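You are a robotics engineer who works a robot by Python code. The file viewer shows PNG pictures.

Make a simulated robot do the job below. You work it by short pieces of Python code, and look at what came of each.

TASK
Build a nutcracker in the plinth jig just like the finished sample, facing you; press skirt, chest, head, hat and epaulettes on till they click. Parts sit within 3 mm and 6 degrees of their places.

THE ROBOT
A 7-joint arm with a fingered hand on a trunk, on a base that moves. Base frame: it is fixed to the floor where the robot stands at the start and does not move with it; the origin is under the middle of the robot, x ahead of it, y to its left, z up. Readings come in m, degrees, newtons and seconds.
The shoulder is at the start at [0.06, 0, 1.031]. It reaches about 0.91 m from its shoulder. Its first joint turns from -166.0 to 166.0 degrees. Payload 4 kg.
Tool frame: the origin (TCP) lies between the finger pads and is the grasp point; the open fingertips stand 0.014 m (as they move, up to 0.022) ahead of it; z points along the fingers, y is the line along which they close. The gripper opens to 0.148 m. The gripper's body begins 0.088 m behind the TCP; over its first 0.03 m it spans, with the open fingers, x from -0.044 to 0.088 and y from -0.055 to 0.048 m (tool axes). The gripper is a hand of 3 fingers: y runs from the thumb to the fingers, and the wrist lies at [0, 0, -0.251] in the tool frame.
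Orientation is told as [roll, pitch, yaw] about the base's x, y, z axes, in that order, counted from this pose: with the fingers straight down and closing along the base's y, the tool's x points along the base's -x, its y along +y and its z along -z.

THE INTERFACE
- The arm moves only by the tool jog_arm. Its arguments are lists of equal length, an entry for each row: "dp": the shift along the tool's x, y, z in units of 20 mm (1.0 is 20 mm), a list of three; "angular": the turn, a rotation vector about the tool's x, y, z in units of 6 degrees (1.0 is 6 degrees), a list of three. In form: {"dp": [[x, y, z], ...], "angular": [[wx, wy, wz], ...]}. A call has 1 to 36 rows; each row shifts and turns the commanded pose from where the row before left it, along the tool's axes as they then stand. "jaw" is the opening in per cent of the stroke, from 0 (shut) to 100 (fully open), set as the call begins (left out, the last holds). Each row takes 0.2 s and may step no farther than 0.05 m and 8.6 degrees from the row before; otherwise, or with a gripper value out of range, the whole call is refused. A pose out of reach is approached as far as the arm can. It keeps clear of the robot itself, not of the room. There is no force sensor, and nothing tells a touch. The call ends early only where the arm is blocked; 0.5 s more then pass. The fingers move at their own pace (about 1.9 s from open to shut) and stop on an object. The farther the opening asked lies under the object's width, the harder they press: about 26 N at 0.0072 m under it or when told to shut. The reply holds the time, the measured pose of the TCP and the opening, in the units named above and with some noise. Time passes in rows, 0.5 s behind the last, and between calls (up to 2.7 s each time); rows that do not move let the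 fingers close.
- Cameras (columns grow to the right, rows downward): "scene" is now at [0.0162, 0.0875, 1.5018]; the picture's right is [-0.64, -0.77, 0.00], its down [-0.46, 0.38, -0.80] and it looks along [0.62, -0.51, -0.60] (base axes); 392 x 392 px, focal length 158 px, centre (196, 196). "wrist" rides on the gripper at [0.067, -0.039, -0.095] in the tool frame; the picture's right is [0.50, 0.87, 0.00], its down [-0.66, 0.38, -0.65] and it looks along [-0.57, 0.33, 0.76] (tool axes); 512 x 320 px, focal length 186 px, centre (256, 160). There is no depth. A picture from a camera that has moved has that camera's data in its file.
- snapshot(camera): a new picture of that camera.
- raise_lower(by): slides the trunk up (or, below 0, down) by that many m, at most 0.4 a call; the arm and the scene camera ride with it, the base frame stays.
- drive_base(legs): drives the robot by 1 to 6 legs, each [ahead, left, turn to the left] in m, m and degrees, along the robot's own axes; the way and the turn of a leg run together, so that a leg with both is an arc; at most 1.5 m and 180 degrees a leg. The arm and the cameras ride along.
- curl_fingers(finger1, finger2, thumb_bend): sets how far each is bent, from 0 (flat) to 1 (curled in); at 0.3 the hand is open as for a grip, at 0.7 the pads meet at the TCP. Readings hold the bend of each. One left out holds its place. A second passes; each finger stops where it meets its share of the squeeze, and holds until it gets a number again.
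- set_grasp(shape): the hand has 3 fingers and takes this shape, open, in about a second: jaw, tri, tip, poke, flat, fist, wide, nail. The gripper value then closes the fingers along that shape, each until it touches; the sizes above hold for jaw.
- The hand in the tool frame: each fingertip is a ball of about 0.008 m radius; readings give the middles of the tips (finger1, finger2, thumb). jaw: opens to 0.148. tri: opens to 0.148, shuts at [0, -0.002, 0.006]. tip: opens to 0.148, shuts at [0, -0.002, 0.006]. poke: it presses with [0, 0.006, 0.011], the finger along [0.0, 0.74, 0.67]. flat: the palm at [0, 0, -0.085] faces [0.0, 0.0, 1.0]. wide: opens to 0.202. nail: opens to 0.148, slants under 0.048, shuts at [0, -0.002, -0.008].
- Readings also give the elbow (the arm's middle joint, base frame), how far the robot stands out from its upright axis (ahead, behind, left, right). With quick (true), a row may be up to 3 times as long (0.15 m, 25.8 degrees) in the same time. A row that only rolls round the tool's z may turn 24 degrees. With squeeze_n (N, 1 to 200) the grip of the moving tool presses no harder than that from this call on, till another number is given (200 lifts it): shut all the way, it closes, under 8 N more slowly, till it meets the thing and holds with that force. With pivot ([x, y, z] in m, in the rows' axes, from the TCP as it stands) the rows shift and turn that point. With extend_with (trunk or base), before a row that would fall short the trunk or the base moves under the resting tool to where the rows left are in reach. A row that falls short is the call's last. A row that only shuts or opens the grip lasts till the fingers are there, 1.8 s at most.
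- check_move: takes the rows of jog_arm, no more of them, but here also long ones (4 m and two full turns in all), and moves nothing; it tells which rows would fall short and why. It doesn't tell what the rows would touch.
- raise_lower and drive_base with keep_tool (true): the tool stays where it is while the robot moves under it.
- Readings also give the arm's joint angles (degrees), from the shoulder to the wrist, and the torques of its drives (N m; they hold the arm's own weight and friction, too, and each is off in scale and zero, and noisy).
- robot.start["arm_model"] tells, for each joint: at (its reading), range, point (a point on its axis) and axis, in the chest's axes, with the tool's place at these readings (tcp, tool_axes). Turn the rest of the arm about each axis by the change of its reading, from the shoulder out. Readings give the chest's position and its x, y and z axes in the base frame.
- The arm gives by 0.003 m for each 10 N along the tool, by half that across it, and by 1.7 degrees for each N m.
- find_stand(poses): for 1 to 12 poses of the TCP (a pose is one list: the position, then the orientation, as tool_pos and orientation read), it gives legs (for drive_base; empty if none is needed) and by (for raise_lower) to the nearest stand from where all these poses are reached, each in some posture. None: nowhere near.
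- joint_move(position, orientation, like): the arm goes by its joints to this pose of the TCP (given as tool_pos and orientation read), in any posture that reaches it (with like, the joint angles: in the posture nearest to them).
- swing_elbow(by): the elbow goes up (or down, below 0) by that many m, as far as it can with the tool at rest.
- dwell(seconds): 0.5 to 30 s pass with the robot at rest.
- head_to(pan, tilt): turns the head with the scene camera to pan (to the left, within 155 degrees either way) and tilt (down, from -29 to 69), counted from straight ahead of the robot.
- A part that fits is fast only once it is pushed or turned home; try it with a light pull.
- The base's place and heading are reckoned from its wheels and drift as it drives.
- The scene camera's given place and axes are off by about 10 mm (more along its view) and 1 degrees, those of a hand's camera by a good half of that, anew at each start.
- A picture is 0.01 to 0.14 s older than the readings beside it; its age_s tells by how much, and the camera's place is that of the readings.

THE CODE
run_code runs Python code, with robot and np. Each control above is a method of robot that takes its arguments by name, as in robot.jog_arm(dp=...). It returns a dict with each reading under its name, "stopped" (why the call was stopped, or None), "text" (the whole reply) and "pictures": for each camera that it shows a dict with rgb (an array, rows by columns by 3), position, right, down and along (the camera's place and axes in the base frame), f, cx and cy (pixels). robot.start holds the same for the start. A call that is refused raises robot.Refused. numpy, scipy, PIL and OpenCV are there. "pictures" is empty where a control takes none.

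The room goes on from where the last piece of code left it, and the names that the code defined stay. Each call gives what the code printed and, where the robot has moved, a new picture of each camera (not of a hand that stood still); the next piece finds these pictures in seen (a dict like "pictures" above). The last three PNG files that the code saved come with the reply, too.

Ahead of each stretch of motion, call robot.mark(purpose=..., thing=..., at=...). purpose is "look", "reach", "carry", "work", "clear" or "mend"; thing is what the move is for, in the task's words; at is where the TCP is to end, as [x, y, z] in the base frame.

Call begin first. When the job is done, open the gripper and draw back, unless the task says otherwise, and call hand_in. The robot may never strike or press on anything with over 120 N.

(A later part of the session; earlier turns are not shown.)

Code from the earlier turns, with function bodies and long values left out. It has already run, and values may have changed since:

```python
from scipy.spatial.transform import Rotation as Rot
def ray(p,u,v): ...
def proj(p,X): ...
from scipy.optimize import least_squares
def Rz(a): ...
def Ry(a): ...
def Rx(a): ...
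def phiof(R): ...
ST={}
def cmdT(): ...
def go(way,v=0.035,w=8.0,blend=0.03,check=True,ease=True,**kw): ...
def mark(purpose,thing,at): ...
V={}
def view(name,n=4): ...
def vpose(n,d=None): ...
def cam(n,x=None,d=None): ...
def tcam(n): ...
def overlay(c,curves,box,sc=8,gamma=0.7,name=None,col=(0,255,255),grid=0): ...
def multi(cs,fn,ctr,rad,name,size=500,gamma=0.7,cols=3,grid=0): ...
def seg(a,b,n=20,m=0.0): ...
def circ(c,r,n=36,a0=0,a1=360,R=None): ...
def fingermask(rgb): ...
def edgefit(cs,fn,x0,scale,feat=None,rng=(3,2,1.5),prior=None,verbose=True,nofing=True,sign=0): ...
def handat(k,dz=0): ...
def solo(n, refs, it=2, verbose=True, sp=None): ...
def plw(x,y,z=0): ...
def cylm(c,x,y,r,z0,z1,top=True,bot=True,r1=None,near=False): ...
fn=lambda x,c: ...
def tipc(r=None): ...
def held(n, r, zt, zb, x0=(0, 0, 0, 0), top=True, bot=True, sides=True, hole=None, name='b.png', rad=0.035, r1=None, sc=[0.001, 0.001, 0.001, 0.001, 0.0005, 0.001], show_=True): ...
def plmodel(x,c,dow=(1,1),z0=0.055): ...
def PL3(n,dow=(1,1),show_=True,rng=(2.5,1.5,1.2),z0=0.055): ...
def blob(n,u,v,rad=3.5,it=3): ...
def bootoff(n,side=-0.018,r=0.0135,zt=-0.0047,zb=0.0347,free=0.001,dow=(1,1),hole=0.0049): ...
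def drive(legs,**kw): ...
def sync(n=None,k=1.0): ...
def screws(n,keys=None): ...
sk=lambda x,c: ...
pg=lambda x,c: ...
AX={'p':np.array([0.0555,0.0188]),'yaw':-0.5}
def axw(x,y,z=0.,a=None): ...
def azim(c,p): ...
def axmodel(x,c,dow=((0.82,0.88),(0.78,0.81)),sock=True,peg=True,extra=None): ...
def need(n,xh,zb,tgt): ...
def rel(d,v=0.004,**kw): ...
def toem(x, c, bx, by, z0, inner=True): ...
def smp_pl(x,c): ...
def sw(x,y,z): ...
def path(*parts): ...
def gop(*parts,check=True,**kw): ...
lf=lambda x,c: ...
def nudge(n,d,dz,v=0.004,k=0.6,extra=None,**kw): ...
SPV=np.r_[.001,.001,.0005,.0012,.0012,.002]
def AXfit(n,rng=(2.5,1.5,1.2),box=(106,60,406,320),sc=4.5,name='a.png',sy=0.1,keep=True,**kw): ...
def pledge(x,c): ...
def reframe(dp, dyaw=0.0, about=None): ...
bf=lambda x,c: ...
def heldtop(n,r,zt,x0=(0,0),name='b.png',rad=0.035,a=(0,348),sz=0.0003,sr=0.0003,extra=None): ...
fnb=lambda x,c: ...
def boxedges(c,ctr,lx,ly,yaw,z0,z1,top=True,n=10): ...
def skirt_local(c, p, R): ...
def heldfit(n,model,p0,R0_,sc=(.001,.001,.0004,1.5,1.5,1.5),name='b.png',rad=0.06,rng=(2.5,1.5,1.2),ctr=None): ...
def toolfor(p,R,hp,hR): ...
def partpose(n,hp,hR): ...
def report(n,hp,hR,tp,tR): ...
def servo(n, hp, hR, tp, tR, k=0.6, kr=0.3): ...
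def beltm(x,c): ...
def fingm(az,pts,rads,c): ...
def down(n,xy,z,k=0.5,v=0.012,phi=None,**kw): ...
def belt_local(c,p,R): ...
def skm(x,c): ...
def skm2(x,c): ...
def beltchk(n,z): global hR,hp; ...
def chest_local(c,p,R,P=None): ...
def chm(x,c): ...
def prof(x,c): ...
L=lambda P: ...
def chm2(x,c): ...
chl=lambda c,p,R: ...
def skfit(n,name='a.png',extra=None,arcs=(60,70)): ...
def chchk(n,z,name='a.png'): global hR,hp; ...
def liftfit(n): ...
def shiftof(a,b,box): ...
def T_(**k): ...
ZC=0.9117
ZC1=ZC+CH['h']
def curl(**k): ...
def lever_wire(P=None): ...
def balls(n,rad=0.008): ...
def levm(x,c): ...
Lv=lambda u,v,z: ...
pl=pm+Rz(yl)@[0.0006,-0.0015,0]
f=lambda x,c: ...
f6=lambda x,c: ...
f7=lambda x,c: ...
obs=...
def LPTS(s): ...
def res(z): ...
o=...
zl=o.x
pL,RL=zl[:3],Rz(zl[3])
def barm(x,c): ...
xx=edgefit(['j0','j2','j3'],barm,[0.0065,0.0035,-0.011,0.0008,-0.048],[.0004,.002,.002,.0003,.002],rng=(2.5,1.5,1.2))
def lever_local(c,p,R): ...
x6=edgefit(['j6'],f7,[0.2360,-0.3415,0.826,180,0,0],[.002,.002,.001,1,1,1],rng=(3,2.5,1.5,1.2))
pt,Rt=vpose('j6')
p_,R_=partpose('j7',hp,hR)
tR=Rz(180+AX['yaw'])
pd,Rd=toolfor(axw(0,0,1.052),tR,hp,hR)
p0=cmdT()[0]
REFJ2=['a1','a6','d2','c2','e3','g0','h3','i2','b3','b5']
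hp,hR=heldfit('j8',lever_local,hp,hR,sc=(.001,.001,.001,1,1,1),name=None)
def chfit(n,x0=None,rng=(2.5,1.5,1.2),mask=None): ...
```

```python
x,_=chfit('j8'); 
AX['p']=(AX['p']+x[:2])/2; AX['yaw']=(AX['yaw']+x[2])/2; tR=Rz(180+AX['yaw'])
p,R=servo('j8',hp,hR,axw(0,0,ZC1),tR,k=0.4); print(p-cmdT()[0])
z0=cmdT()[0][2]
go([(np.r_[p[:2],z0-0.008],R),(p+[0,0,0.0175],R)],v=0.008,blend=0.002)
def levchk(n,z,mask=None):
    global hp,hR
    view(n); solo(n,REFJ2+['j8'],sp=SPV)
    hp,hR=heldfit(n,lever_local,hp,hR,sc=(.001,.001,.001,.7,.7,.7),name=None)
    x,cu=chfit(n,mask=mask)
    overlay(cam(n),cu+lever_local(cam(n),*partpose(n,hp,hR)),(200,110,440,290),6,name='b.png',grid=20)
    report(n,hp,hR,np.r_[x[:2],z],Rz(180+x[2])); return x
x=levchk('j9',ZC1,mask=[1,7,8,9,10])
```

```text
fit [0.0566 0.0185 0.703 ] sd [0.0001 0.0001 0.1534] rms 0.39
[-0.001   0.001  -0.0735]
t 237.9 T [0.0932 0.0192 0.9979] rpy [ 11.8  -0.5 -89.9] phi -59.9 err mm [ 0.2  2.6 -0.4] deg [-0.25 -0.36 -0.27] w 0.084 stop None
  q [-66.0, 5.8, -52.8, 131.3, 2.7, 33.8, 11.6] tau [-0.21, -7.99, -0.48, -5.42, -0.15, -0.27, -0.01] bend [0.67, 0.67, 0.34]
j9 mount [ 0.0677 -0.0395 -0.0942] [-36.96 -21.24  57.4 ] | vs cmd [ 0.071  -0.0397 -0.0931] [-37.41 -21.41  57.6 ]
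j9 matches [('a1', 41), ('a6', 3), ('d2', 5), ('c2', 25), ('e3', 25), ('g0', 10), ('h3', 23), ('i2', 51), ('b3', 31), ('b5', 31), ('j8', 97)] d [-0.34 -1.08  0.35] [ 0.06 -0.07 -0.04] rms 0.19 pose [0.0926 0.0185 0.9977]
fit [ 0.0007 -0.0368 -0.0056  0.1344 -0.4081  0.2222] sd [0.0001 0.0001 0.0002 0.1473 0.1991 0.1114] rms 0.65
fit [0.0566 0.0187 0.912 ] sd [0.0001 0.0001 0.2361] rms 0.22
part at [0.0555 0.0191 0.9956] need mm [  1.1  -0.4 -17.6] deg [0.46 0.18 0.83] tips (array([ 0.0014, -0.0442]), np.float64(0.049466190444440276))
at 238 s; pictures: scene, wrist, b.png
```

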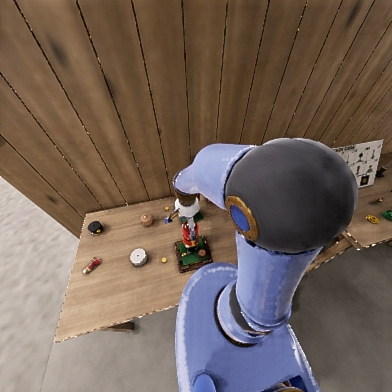

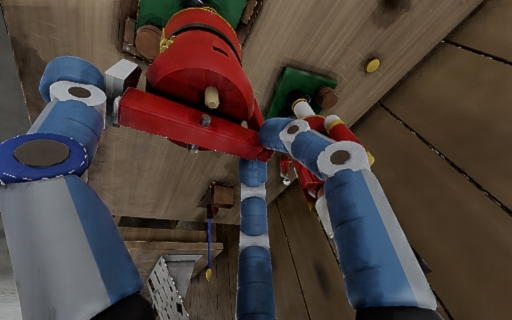

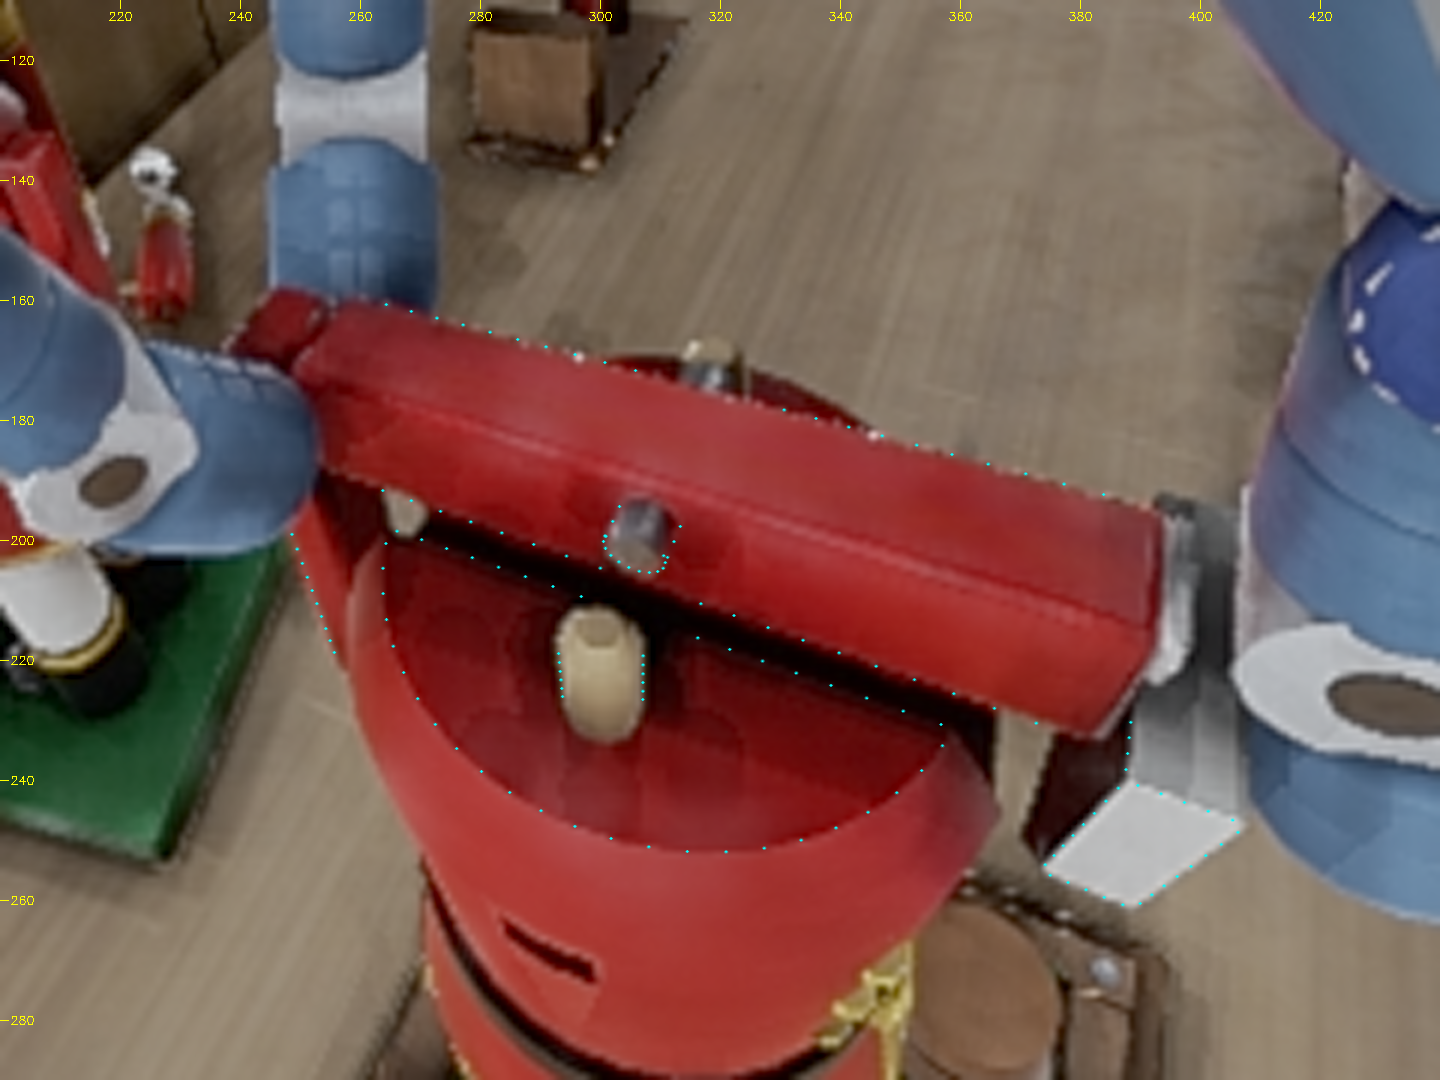

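```python
AX['p']=np.array([0.0566,0.0186]); AX['yaw']=0.75; tR=Rz(180+AX['yaw'])
for u,v in ((312.3,238.7),(319,241.3)):
    o,d=ray(cam('j8'),u,v); o=tR.T@(o-axw(0,0,ZC1)); d=tR.T@d; print(np.round((o+d*(0.0075-o[1])/d[1])*1e3,1))
p,R=servo('j9',hp,hR,axw(0,0,ZC1),tR,k=0.2); print(p-cmdT()[0])
go([(p+[0,0,0.0155],R),(p+[0,0,0.005],R)],v=0.003,blend=0.0003)
x=levchk('j10',ZC1,mask=[1,7,8,9,10])
```

```text
[-3.1  7.5 -9.6]
[ 2.7  7.5 -9.3]
[ 0.0011  0.0003 -0.0178]
t 239.6 T [0.0939 0.0192 0.9844] rpy [ 11.5   0.2 -89. ] phi -59.0 err mm [-0.1  2.4 -1.1] deg [ 0.03 -0.1   0.06] w 0.084 stop None
  q [-63.0, 8.3, -50.9, 131.9, 8.1, 31.6, 5.5] tau [0.07, -7.99, -0.51, -5.3, 0.02, -0.33, -0.06] bend [0.67, 0.67, 0.34]
j10 mount [ 0.0677 -0.0382 -0.0942] [-37.14 -21.29  57.35] | vs cmd [ 0.07   -0.0388 -0.0931] [-37.21 -21.19  57.33]
j10 matches [('a1', 41), ('a6', 3), ('d2', 6), ('c2', 25), ('e3', 26), ('g0', 11), ('h3', 24), ('i2', 47), ('b3', 32), ('b5', 32), ('j8', 91)] d [-0.06 -1.    1.16] [ 0.   -0.1  -0.05] rms 0.21 pose [0.0943 0.0186 0.9852]
fit [ 0.0005 -0.0369 -0.0056  0.076   0.2566  0.2438] sd [0.0001 0.0001 0.0002 0.1478 0.2065 0.1193] rms 0.52
fit [0.0567 0.0185 0.6904] sd [0.0001 0.0001 0.2198] rms 0.35
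part at [0.0571 0.0185 0.9832] need mm [-0.4  0.1 -5.2] deg [-0.4  -0.12 -0.1 ] tips (array([ 0.0014, -0.0442]), np.float64(0.049466190444440276))
at 240 s; pictures: scene, wrist, b.png
```

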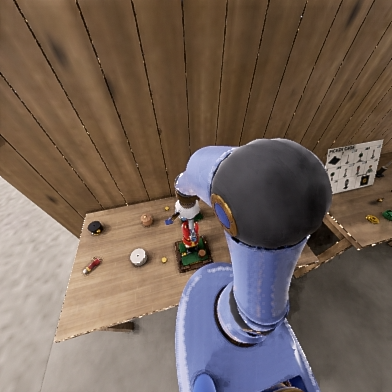

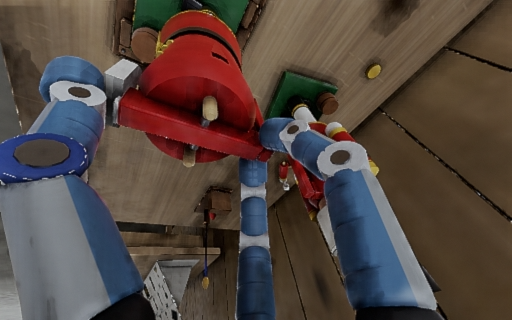

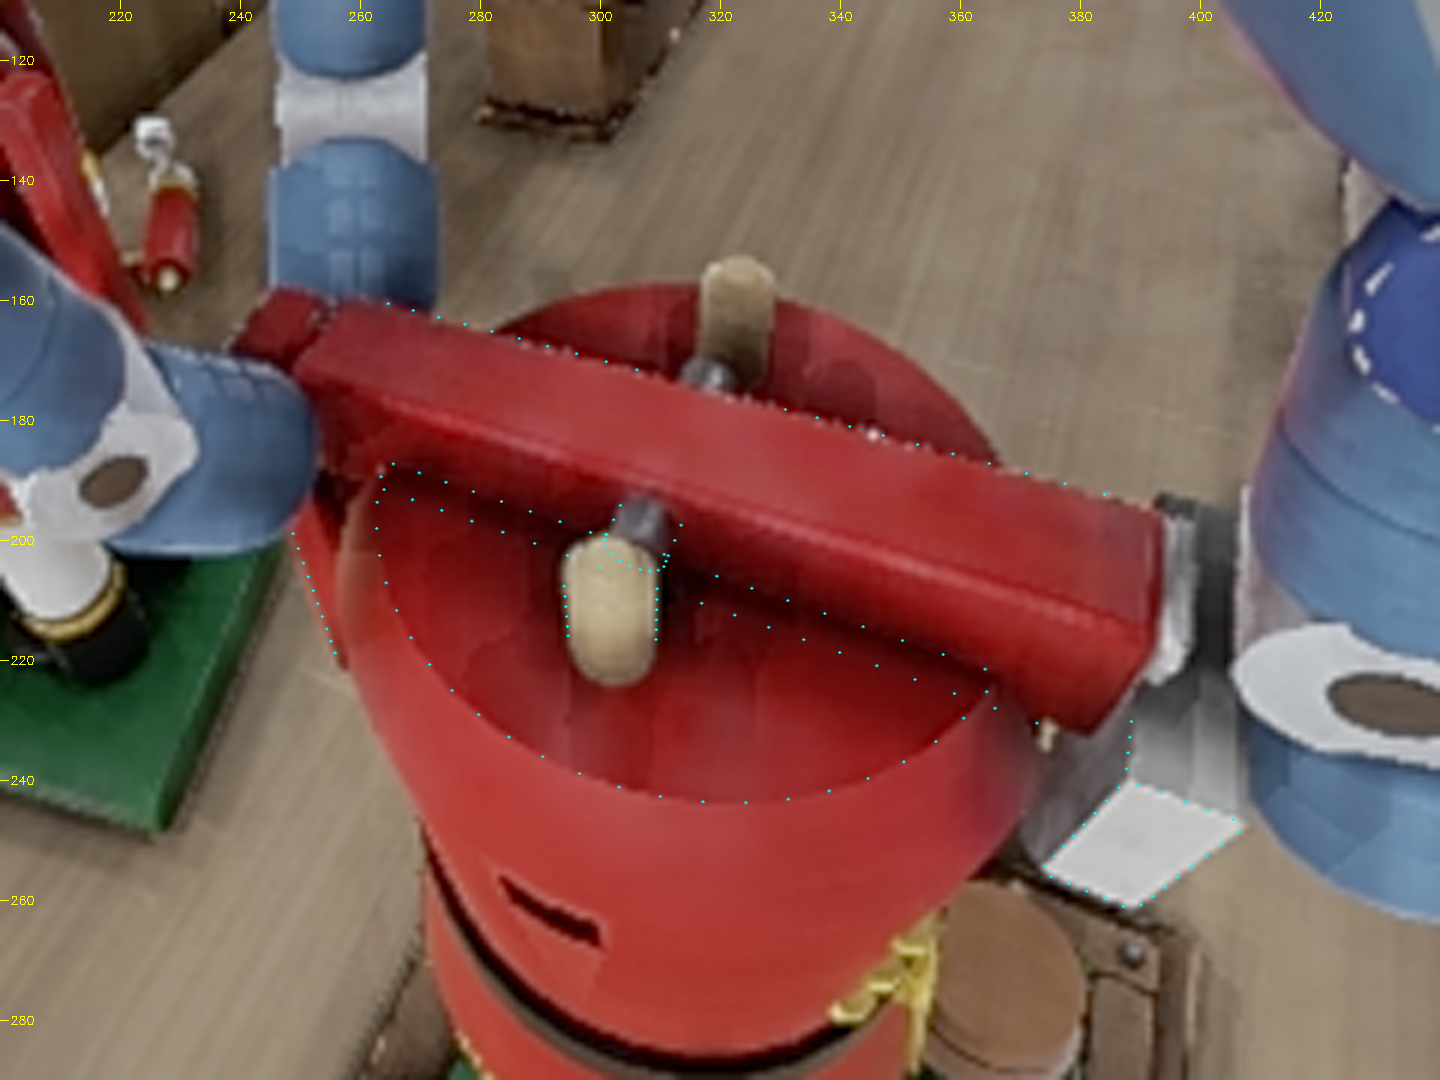

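```python
rel([-0.0002,0,-0.0118],v=0.003)
view('j11'); solo('j11',REFJ2+['j8'],sp=SPV)
def lever_top(c,p,R): q=lever_local(c,p,R); return [q[i] for i in (0,1,4,5,6,7,8,9)]
hp,hR=heldfit('j11',lever_top,hp,hR,sc=(.001,.001,.001,.5,.5,.5),name=None)
x,cu=chfit('j11',mask=[0,1,5,6,9,10])
overlay(cam('j11'),cu+lever_top(cam('j11'),*partpose('j11',hp,hR)),(200,110,440,290),6,name='b.png',grid=20)
report('j11',hp,hR,np.r_[x[:2],ZC1-0.0062],Rz(180+x[2]))
```

```text
t 241.0 T [0.0935 0.0192 0.9708] rpy [ 11.5   0.2 -89. ] phi -59.0 err mm [-0.3  2.3 -2.9] deg [ 0.03 -0.1   0.06] w 0.0839 stop None
  q [-60.7, 10.5, -49.1, 132.7, 11.7, 29.4, 2.3] tau [-0.02, -8.61, -0.6, -5.12, 0.05, -0.33, -0.05] bend [0.67, 0.67, 0.34]
j11 mount [ 0.0677 -0.0372 -0.0955] [-37.07 -21.28  57.36] | vs cmd [ 0.0699 -0.0383 -0.0927] [-37.15 -21.18  57.34]
j11 matches [('a1', 25), ('c2', 20), ('e3', 23), ('g0', 9), ('h3', 13), ('i2', 32), ('b3', 26), ('b5', 27), ('j8', 81)] d [ 0.43 -0.9   1.57] [-0.02 -0.1  -0.05] rms 0.28 pose [0.0947 0.0186 0.9728]
fit [ 0.0003 -0.0371 -0.0051 -0.1723  0.1548 -0.129 ] sd [0.0002 0.0001 0.0002 0.1796 0.2216 0.1143] rms 0.49
fit [0.0567 0.0185 0.8526] sd [0.     0.0001 0.1505] rms 0.52
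part at [0.0573 0.0183 0.9703] need mm [-0.6  0.2  1.5] deg [-0.53  0.03 -0.09] tips (array([ 0.0014, -0.0442]), np.float64(0.049466190444440276))
at 241 s; pictures: scene, wrist, b.png
```

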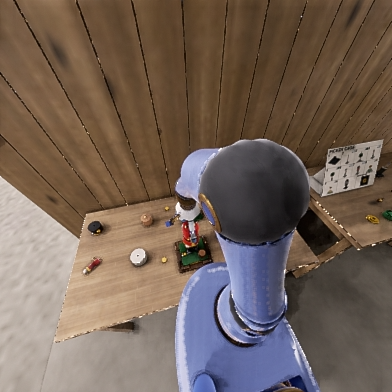

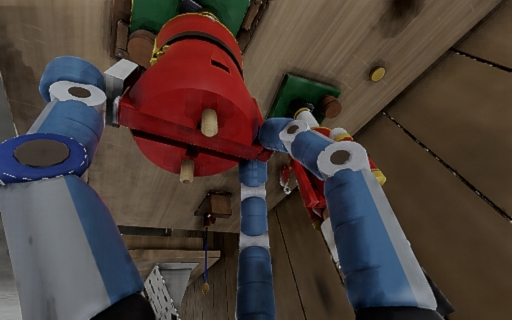

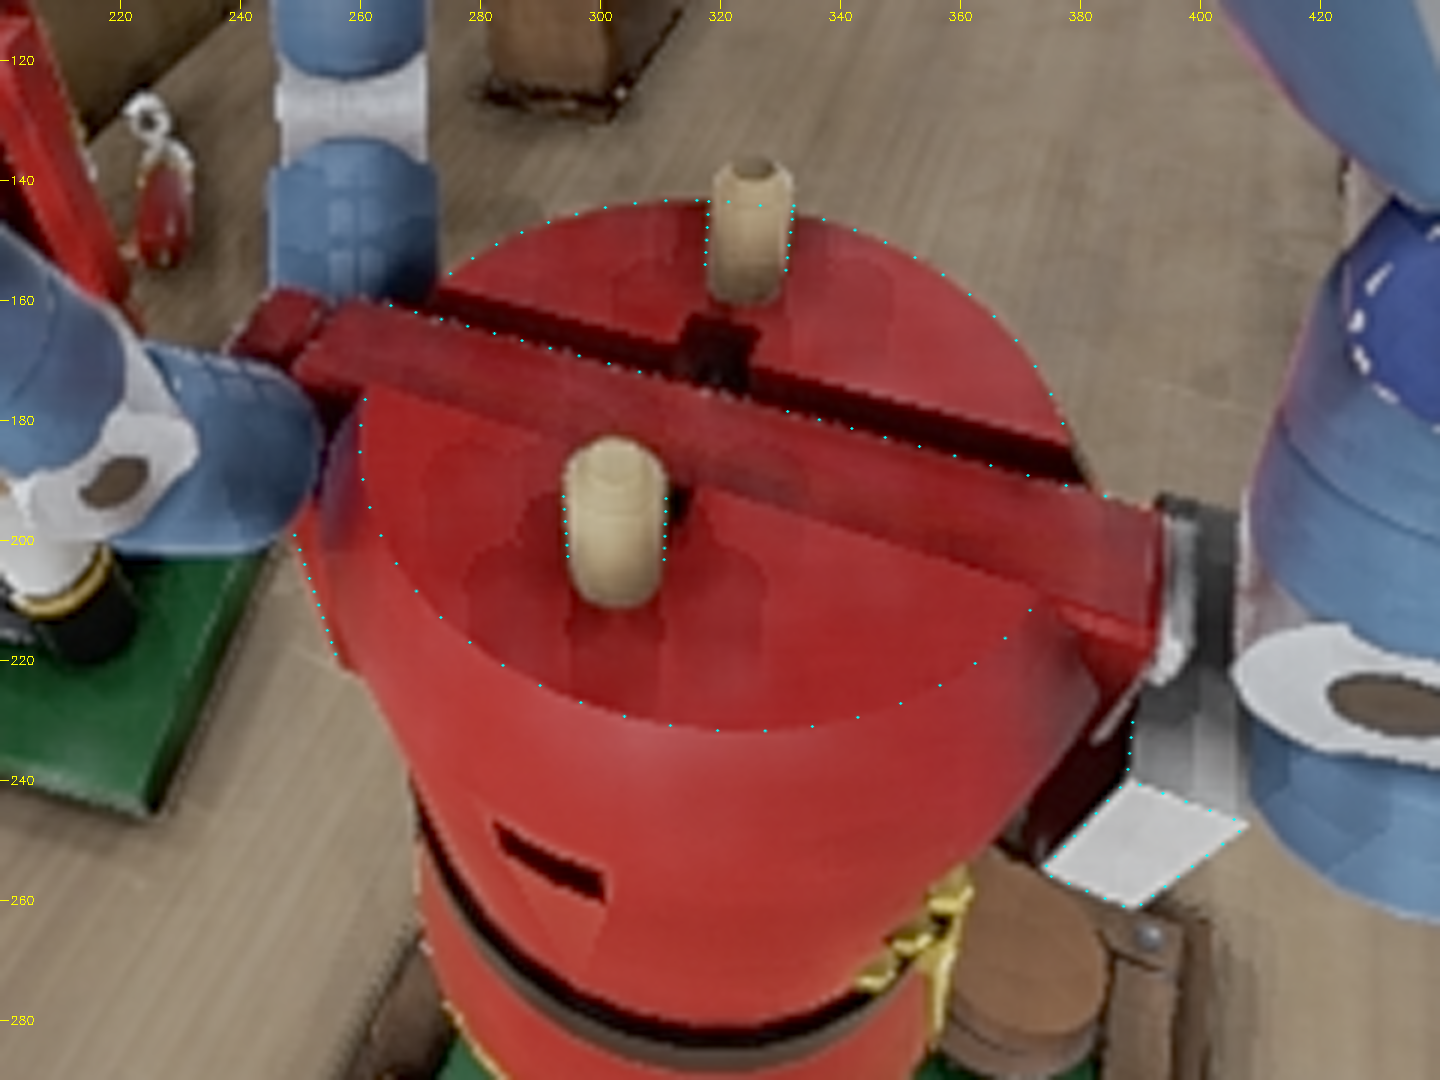

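```python
mark('clear','jaw lever',[0.09,0.018,1.04])
curl(finger1=0.58,finger2=0.58)
p0=cmdT()[0]
go([(p0+[-0.003,0,0.003],None),(p0+[-0.004,0,0.065],None)],v=0.015,blend=0.002)
view('j12'); solo('j12',REFJ2+['j8'],sp=SPV)
x,cu=chfit('j12',mask=[0,1,5,6,9,10])
xl=edgefit(['j12'],lambda x,c:lever_top(c,x[:3],Rz(x[3])@Ry(x[4])),[*x[:2],ZC1-0.008,180+x[2],0],[.001,.001,.002,1,3],rng=(3,2,1.5,1.2)); print('pin below top',ZC1-xl[2])
overlay(cam('j12'),cu+lever_top(cam('j12'),xl[:3],Rz(xl[3])@Ry(xl[4])),(200,140,440,320),6,name='b.png',grid=20)
```

```text
t 242.0 T [0.0936 0.0192 0.9709] rpy [ 11.5   0.2 -89. ] phi -59.0 err mm [-0.2  2.4 -2.8] deg [ 0.03 -0.1   0.06] w 0.0955 stop None
  q [-60.7, 10.5, -49.1, 132.7, 11.6, 29.4, 2.3] tau [-0.12, -9.24, -0.75, -5.35, -0.04, -0.36, -0.03] bend [0.57, 0.57, 0.34]
  tips [[0.0273, 0.0123, 0.0075], [-0.0281, 0.0135, 0.007], [-0.0002, -0.0936, -0.0007]] R [29.9 31.2 93.6]
t 243.7 T [0.0895 0.0183 1.038 ] rpy [ 11.7   0.2 -88.9] phi -58.9 err mm [-0.4  1.4 -0.7] deg [ 0.03 -0.3   0.16] w 0.0981 stop None
  q [-67.1, -2.0, -51.3, 128.1, -6.5, 42.0, 19.1] tau [0.12, -5.06, -0.13, -6.35, 0.02, -0.09, -0.06] bend [0.57, 0.57, 0.34]
j12 mount [ 0.0695 -0.0374 -0.0968] [-36.85 -21.34  57.39] | vs cmd [ 0.0708 -0.0386 -0.096 ] [-37.11 -21.09  57.33]
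j12 matches [('a1', 69), ('a6', 32), ('d2', 35), ('c2', 61), ('e3', 71), ('g0', 39), ('h3', 37), ('i2', 73), ('b3', 37), ('b5', 38), ('j8', 96)] d [-0.1  -1.    0.07] [-0.03 -0.02 -0.07] rms 0.13 pose [0.0899 0.0186 1.039 ]
fit [0.0567 0.0182 0.7844] sd [0.0001 0.0001 0.2726] rms 0.41
fit [  0.0577   0.0185   0.9699 180.8464   0.0554] sd [0.0001 0.0002 0.0005 0.1376 0.3632] rms 0.44
pin below top 0.008139474949072079
at 244 s; pictures: scene, wrist, b.png
```

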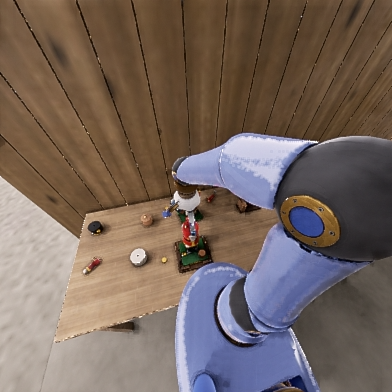

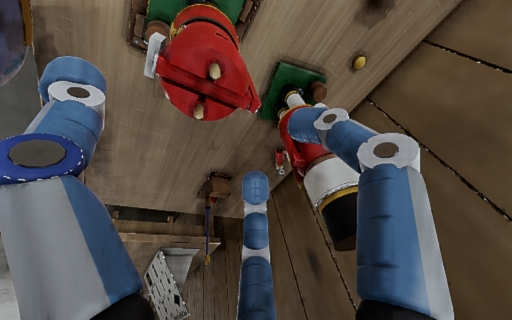

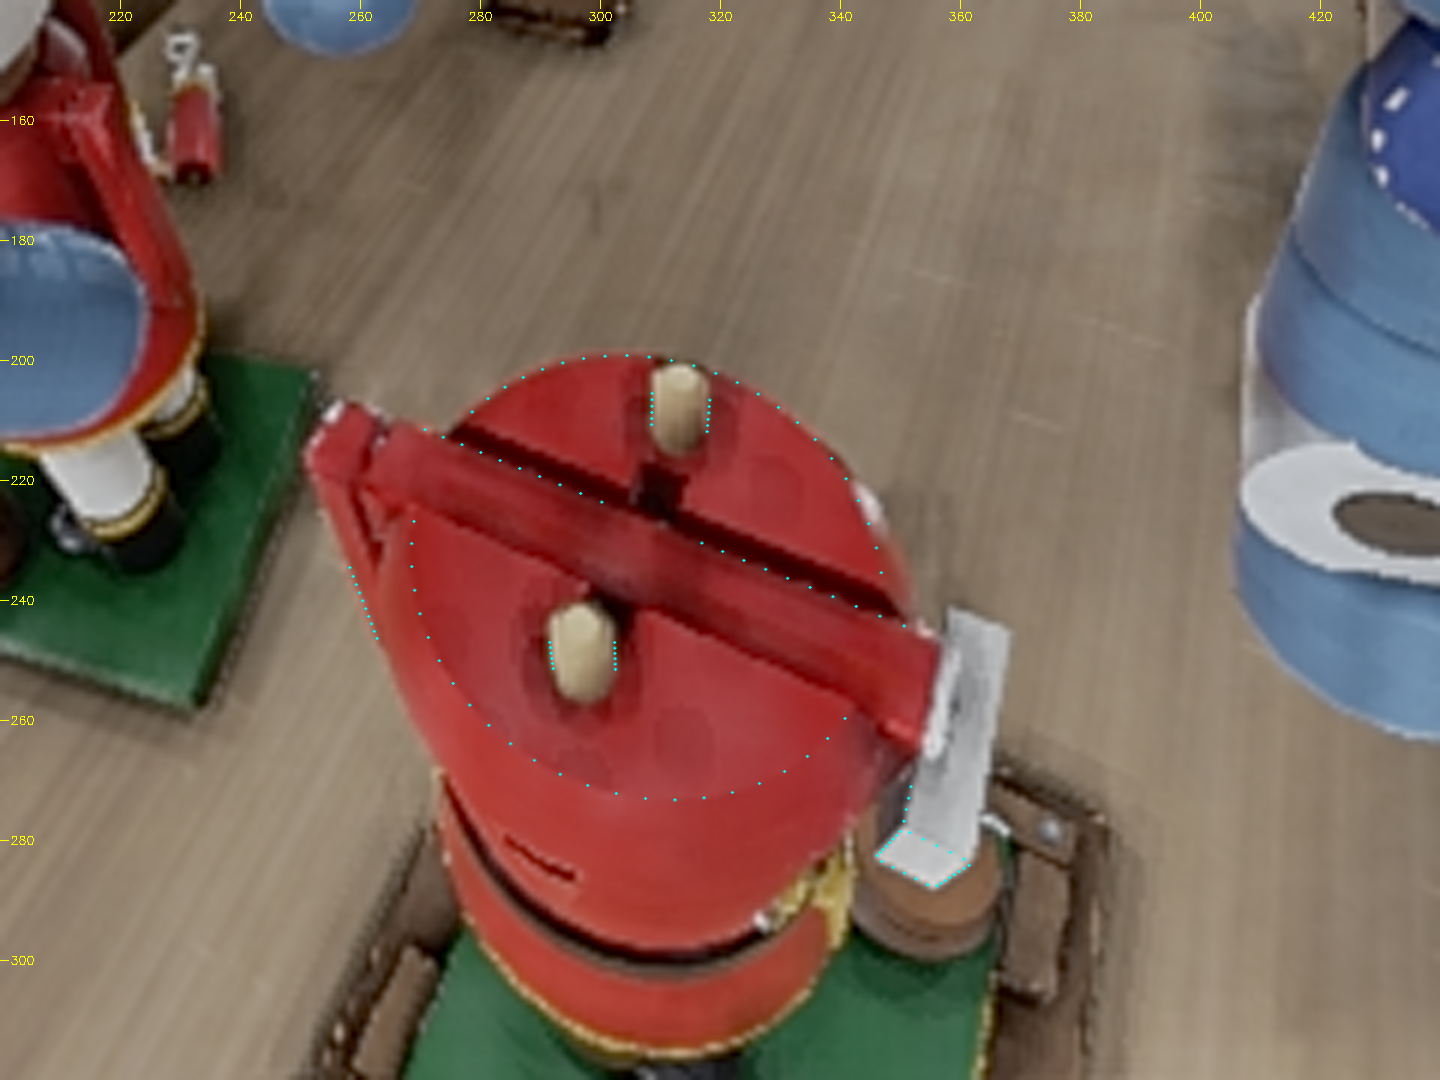

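```python
def visible(P,margin=10,maxd=0.6):
    out=[]
    for n in V:
        c=cam(n); z=(np.array(P)-c['position'])@c['along']
        if z<=0.03: continue
        u=proj(c,P)
        if margin<u[0]<512-margin and margin<u[1]<320-margin and z<maxd:
            fm=fingermask(c['rgb']); 
            if fm[int(u[1]),int(u[0])]==0: out.append((round(float(z),3),n))
    return sorted(out)
print(visible([0.37,-0.22,0.755])); print(visible([0.10,0.51,0.755]))
multi(['j0','j2','j5','j7','i0','i1','i4','j12','a2'],None,[0.365,-0.23,0.755],0.07,'a.png',size=560,grid=10)
multi(['d0','d1','e0','e1','f0','g1','h3','g2','e2'],None,[0.10,0.51,0.755],0.07,'b.png',size=560,grid=10)
```

```text
[(0.129, 'j3'), (0.129, 'j4'), (0.144, 'j6'), (0.147, 'j5'), (0.151, 'j2'), (0.174, 'j0'), (0.174, 'j1'), (0.271, 'a12'), (0.274, 'a11'), (0.279, 'a10'), (0.282, 'a9'), (0.283, 'd5'), (0.298, 'b7'), (0.301, 'h2'), (0.305, 'g5'), (0.306, 'a7'), (0.336, 'a6'), (0.349, 'd4'), (0.36, 'd3'), (0.363, 'd2'), (0.377, 'b6'), (0.383, 'b4'), (0.386, 'b5'), (0.389, 'b3'), (0.394, 'a2'), (0.401, 'h6'), (0.404, 'b0'), (0.424, 'c6'), (0.426, 'c5'), (0.451, 'h3'), (0.459, 'e5'), (0.477, 'i5'), (0.477, 'i8'), (0.479, 'i4'), (0.479, 'i6'), (0.479, 'i7'), (0.495, 'i3'), (0.505, 'c4'), (0.513, 'i2'), (0.515, 'c3'), (0.515, 'e4'), (0.518, 'e3'), (0.52, 'c2'), (0.535, 'j11'), (0.544, 'j10'), (0.553, 'j9'), (0.582, 'j12'), (0.587, 'j8')]
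[(0.223, 'd0'), (0.242, 'f1'), (0.25, 'e0'), (0.28, 'f0'), (0.343, 'd5'), (0.355, 'h6'), (0.357, 'a11'), (0.359, 'a12'), (0.361, 'a10'), (0.364, 'a9'), (0.378, 'h5'), (0.382, 'a8'), (0.383, 'h3'), (0.391, 'a7'), (0.391, 'h4'), (0.421, 'a6'), (0.422, 'g1'), (0.433, 'd4'), (0.444, 'd3'), (0.448, 'd2'), (0.474, 'a1')]
Traceback (most recent call last):
  File "code133", line 13, in <module>
    multi(['d0','d1','e0','e1','f0','g1','h3','g2','e2'],None,[0.10,0.51,0.755],0.07,'b.png',size=560,grid=10)
    ~~~~~^^^^^^^^^^^^^^^^^^^^^^^^^^^^^^^^^^^^^^^^^^^^^^^^^^^^^^^^^^^^^^^^^^^^^^^^^^^^^^^^^^^^^^^^^^^^^^^^^^^^^
  File "code16", line 24, in multi
    ims.append(cv2.resize(overlay(c,fn(c) if fn else [],(u[0]-h,u[1]-h,u[0]+h,u[1]+h),size/(2*h),gamma,grid=grid),(size,size)))
                          ~~~~~~~^^^^^^^^^^^^^^^^^^^^^^^^^^^^^^^^^^^^^^^^^^^^^^^^^^^^^^^^^^^^^^^^^^^^^^^^^^^^^^^^
  File "code16", line 5, in overlay
    a=cv2.resize(a,None,fx=sc,fy=sc,interpolation=cv2.INTER_CUBIC); a=np.ascontiguousarray((255*(np.clip(a,0,255)/255)**gamma).astype(np.uint8))
cv2.error: OpenCV(4.12.0) /io/opencv/modules/imgproc/src/resize.cpp:4208: error: (-215:Assertion failed) !ssize.empty() in function 'resize'
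at 244 s; pictures: a.png
```

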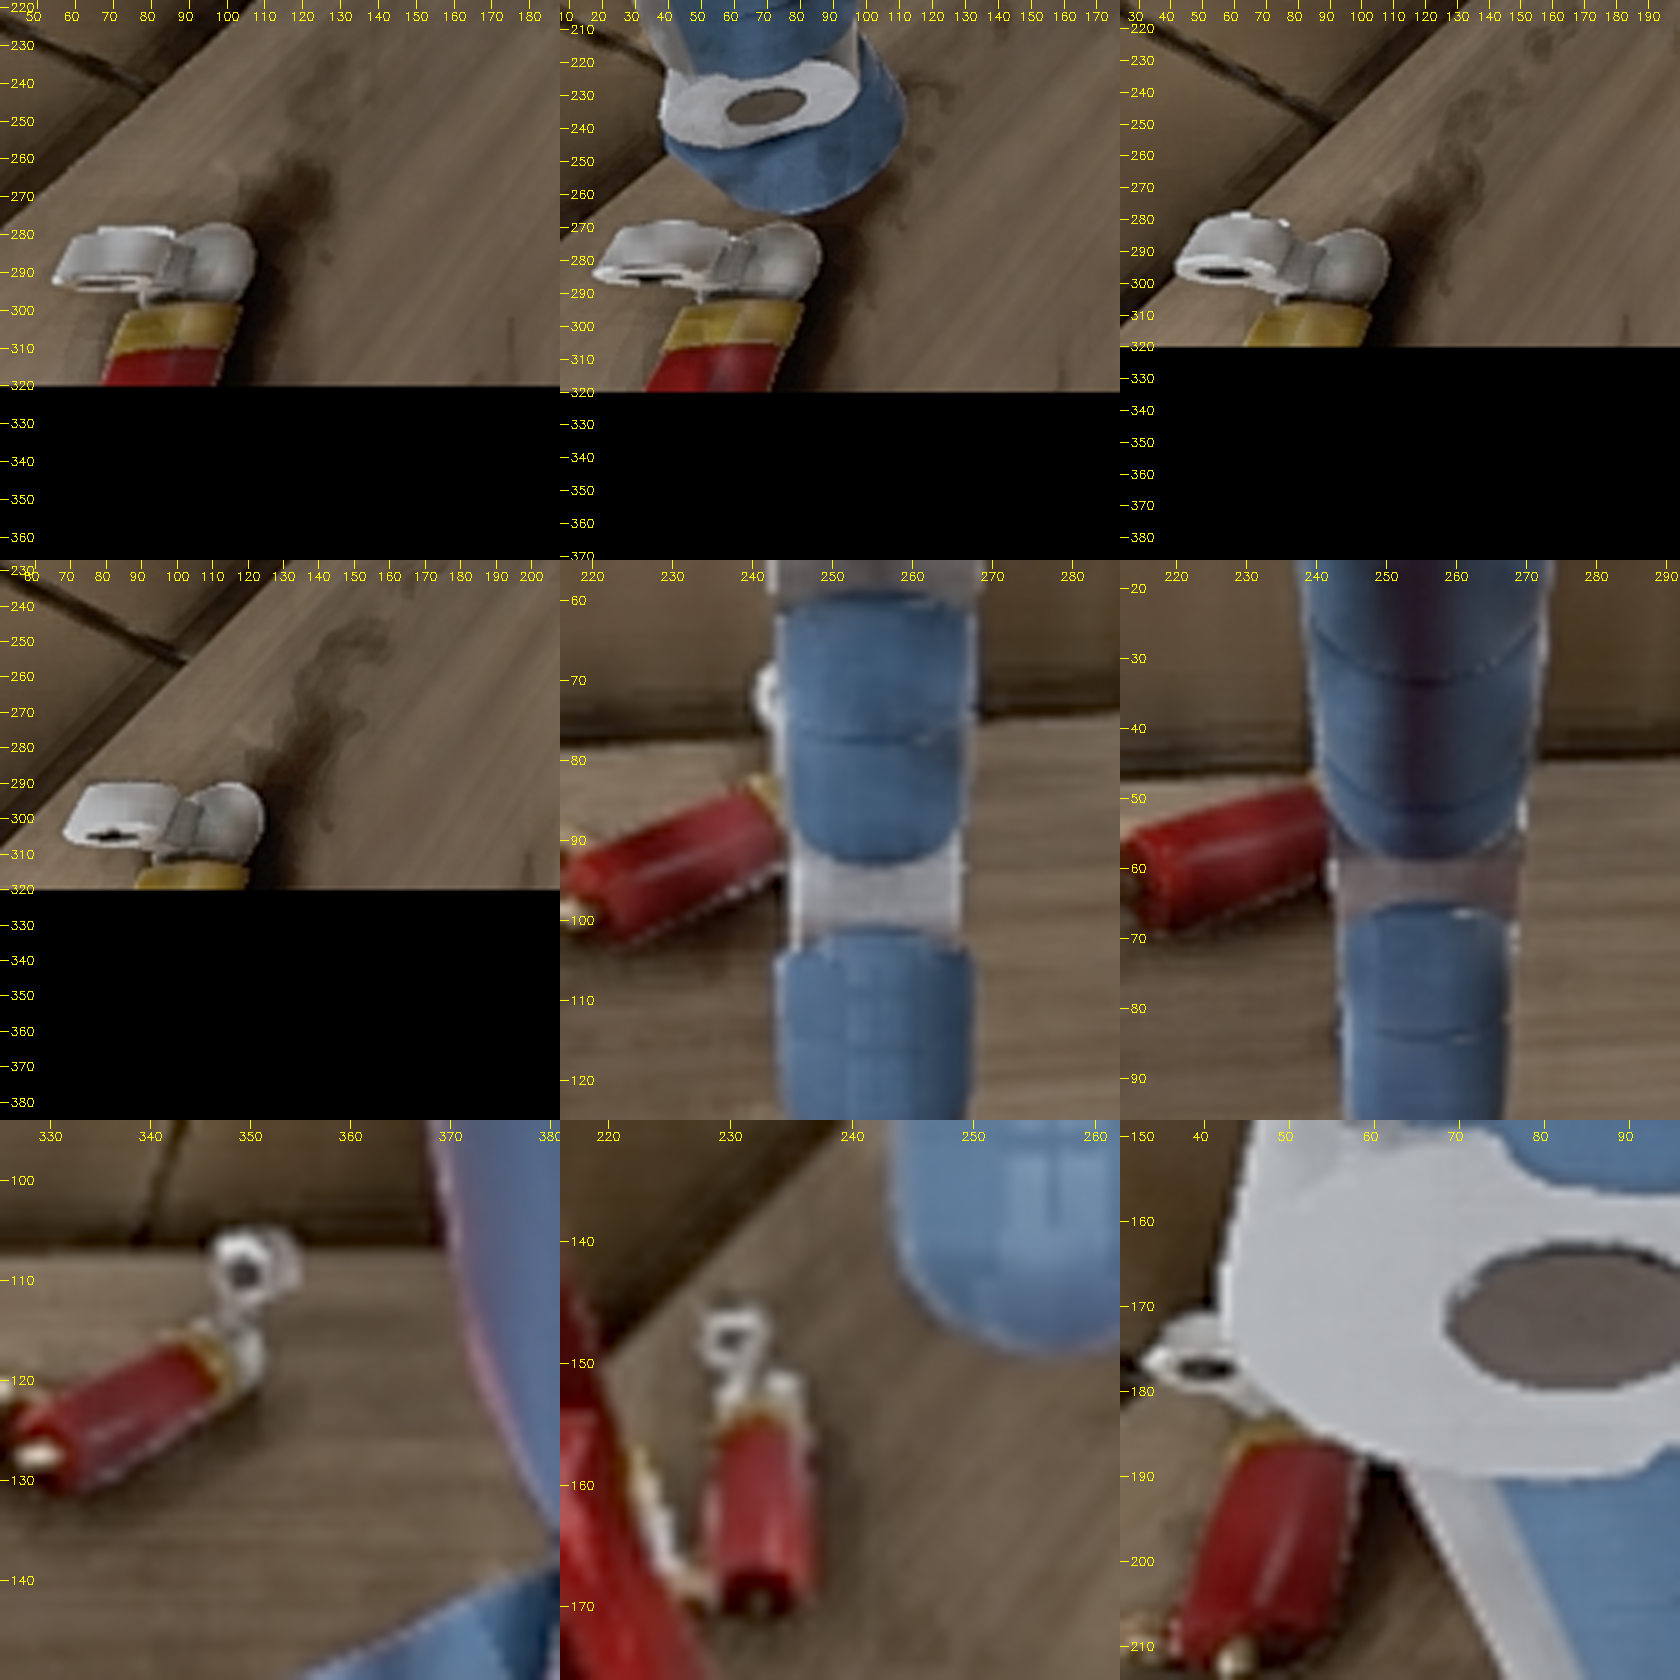

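```python
multi(['d0','e0','f0','f1','g1','h3'],None,[0.10,0.51,0.755],0.07,'a.png',size=560,grid=10)
print(visible([0.29,0.245,0.78])[:12]); print(visible([0.07,0.29,0.78])[:12]); print(visible([0.33,0.53,0.78])[:12]); print(visible([0.037,0.165,0.75])[:12]); print(visible([0.35,0.105,0.75])[:12])
multi(['b0','b1','b2','d0','d1','c2','h6','i8','g0'],None,[0.29,0.245,0.775],0.055,'b.png',size=560,grid=10)
```

```text
[(0.164, 'b0'), (0.184, 'd1'), (0.194, 'c0'), (0.203, 'b2'), (0.221, 'b1'), (0.226, 'd0'), (0.241, 'e5'), (0.287, 'c4'), (0.296, 'c3'), (0.297, 'e4'), (0.3, 'e3'), (0.301, 'c2')]
[(0.225, 'g2'), (0.241, 'd5'), (0.249, 'a11'), (0.25, 'a12'), (0.254, 'a10'), (0.257, 'a9'), (0.258, 'g1'), (0.258, 'i5'), (0.259, 'i8'), (0.26, 'i6'), (0.261, 'i4'), (0.261, 'i7')]
[(0.16, 'e2'), (0.308, 'b2'), (0.321, 'b1'), (0.328, 'e0'), (0.342, 'd0'), (0.385, 'f0'), (0.43, 'i5'), (0.431, 'i8'), (0.433, 'i4'), (0.433, 'i6'), (0.433, 'i7'), (0.454, 'i3')]
[(0.139, 'f2'), (0.156, 'g4'), (0.184, 'g3'), (0.197, 'g1'), (0.207, 'd5'), (0.212, 'a11'), (0.212, 'a12'), (0.216, 'a10'), (0.22, 'a9'), (0.222, 'a8'), (0.233, 'f4'), (0.234, 'g0')]
[(0.195, 'd1'), (0.221, 'b2'), (0.231, 'c0'), (0.243, 'b1'), (0.272, 'b0'), (0.297, 'i1'), (0.32, 'f3'), (0.336, 'f2'), (0.347, 'j11'), (0.355, 'j10'), (0.36, 'j9'), (0.369, 'a8')]
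at 244 s; pictures: a.png, b.png
```

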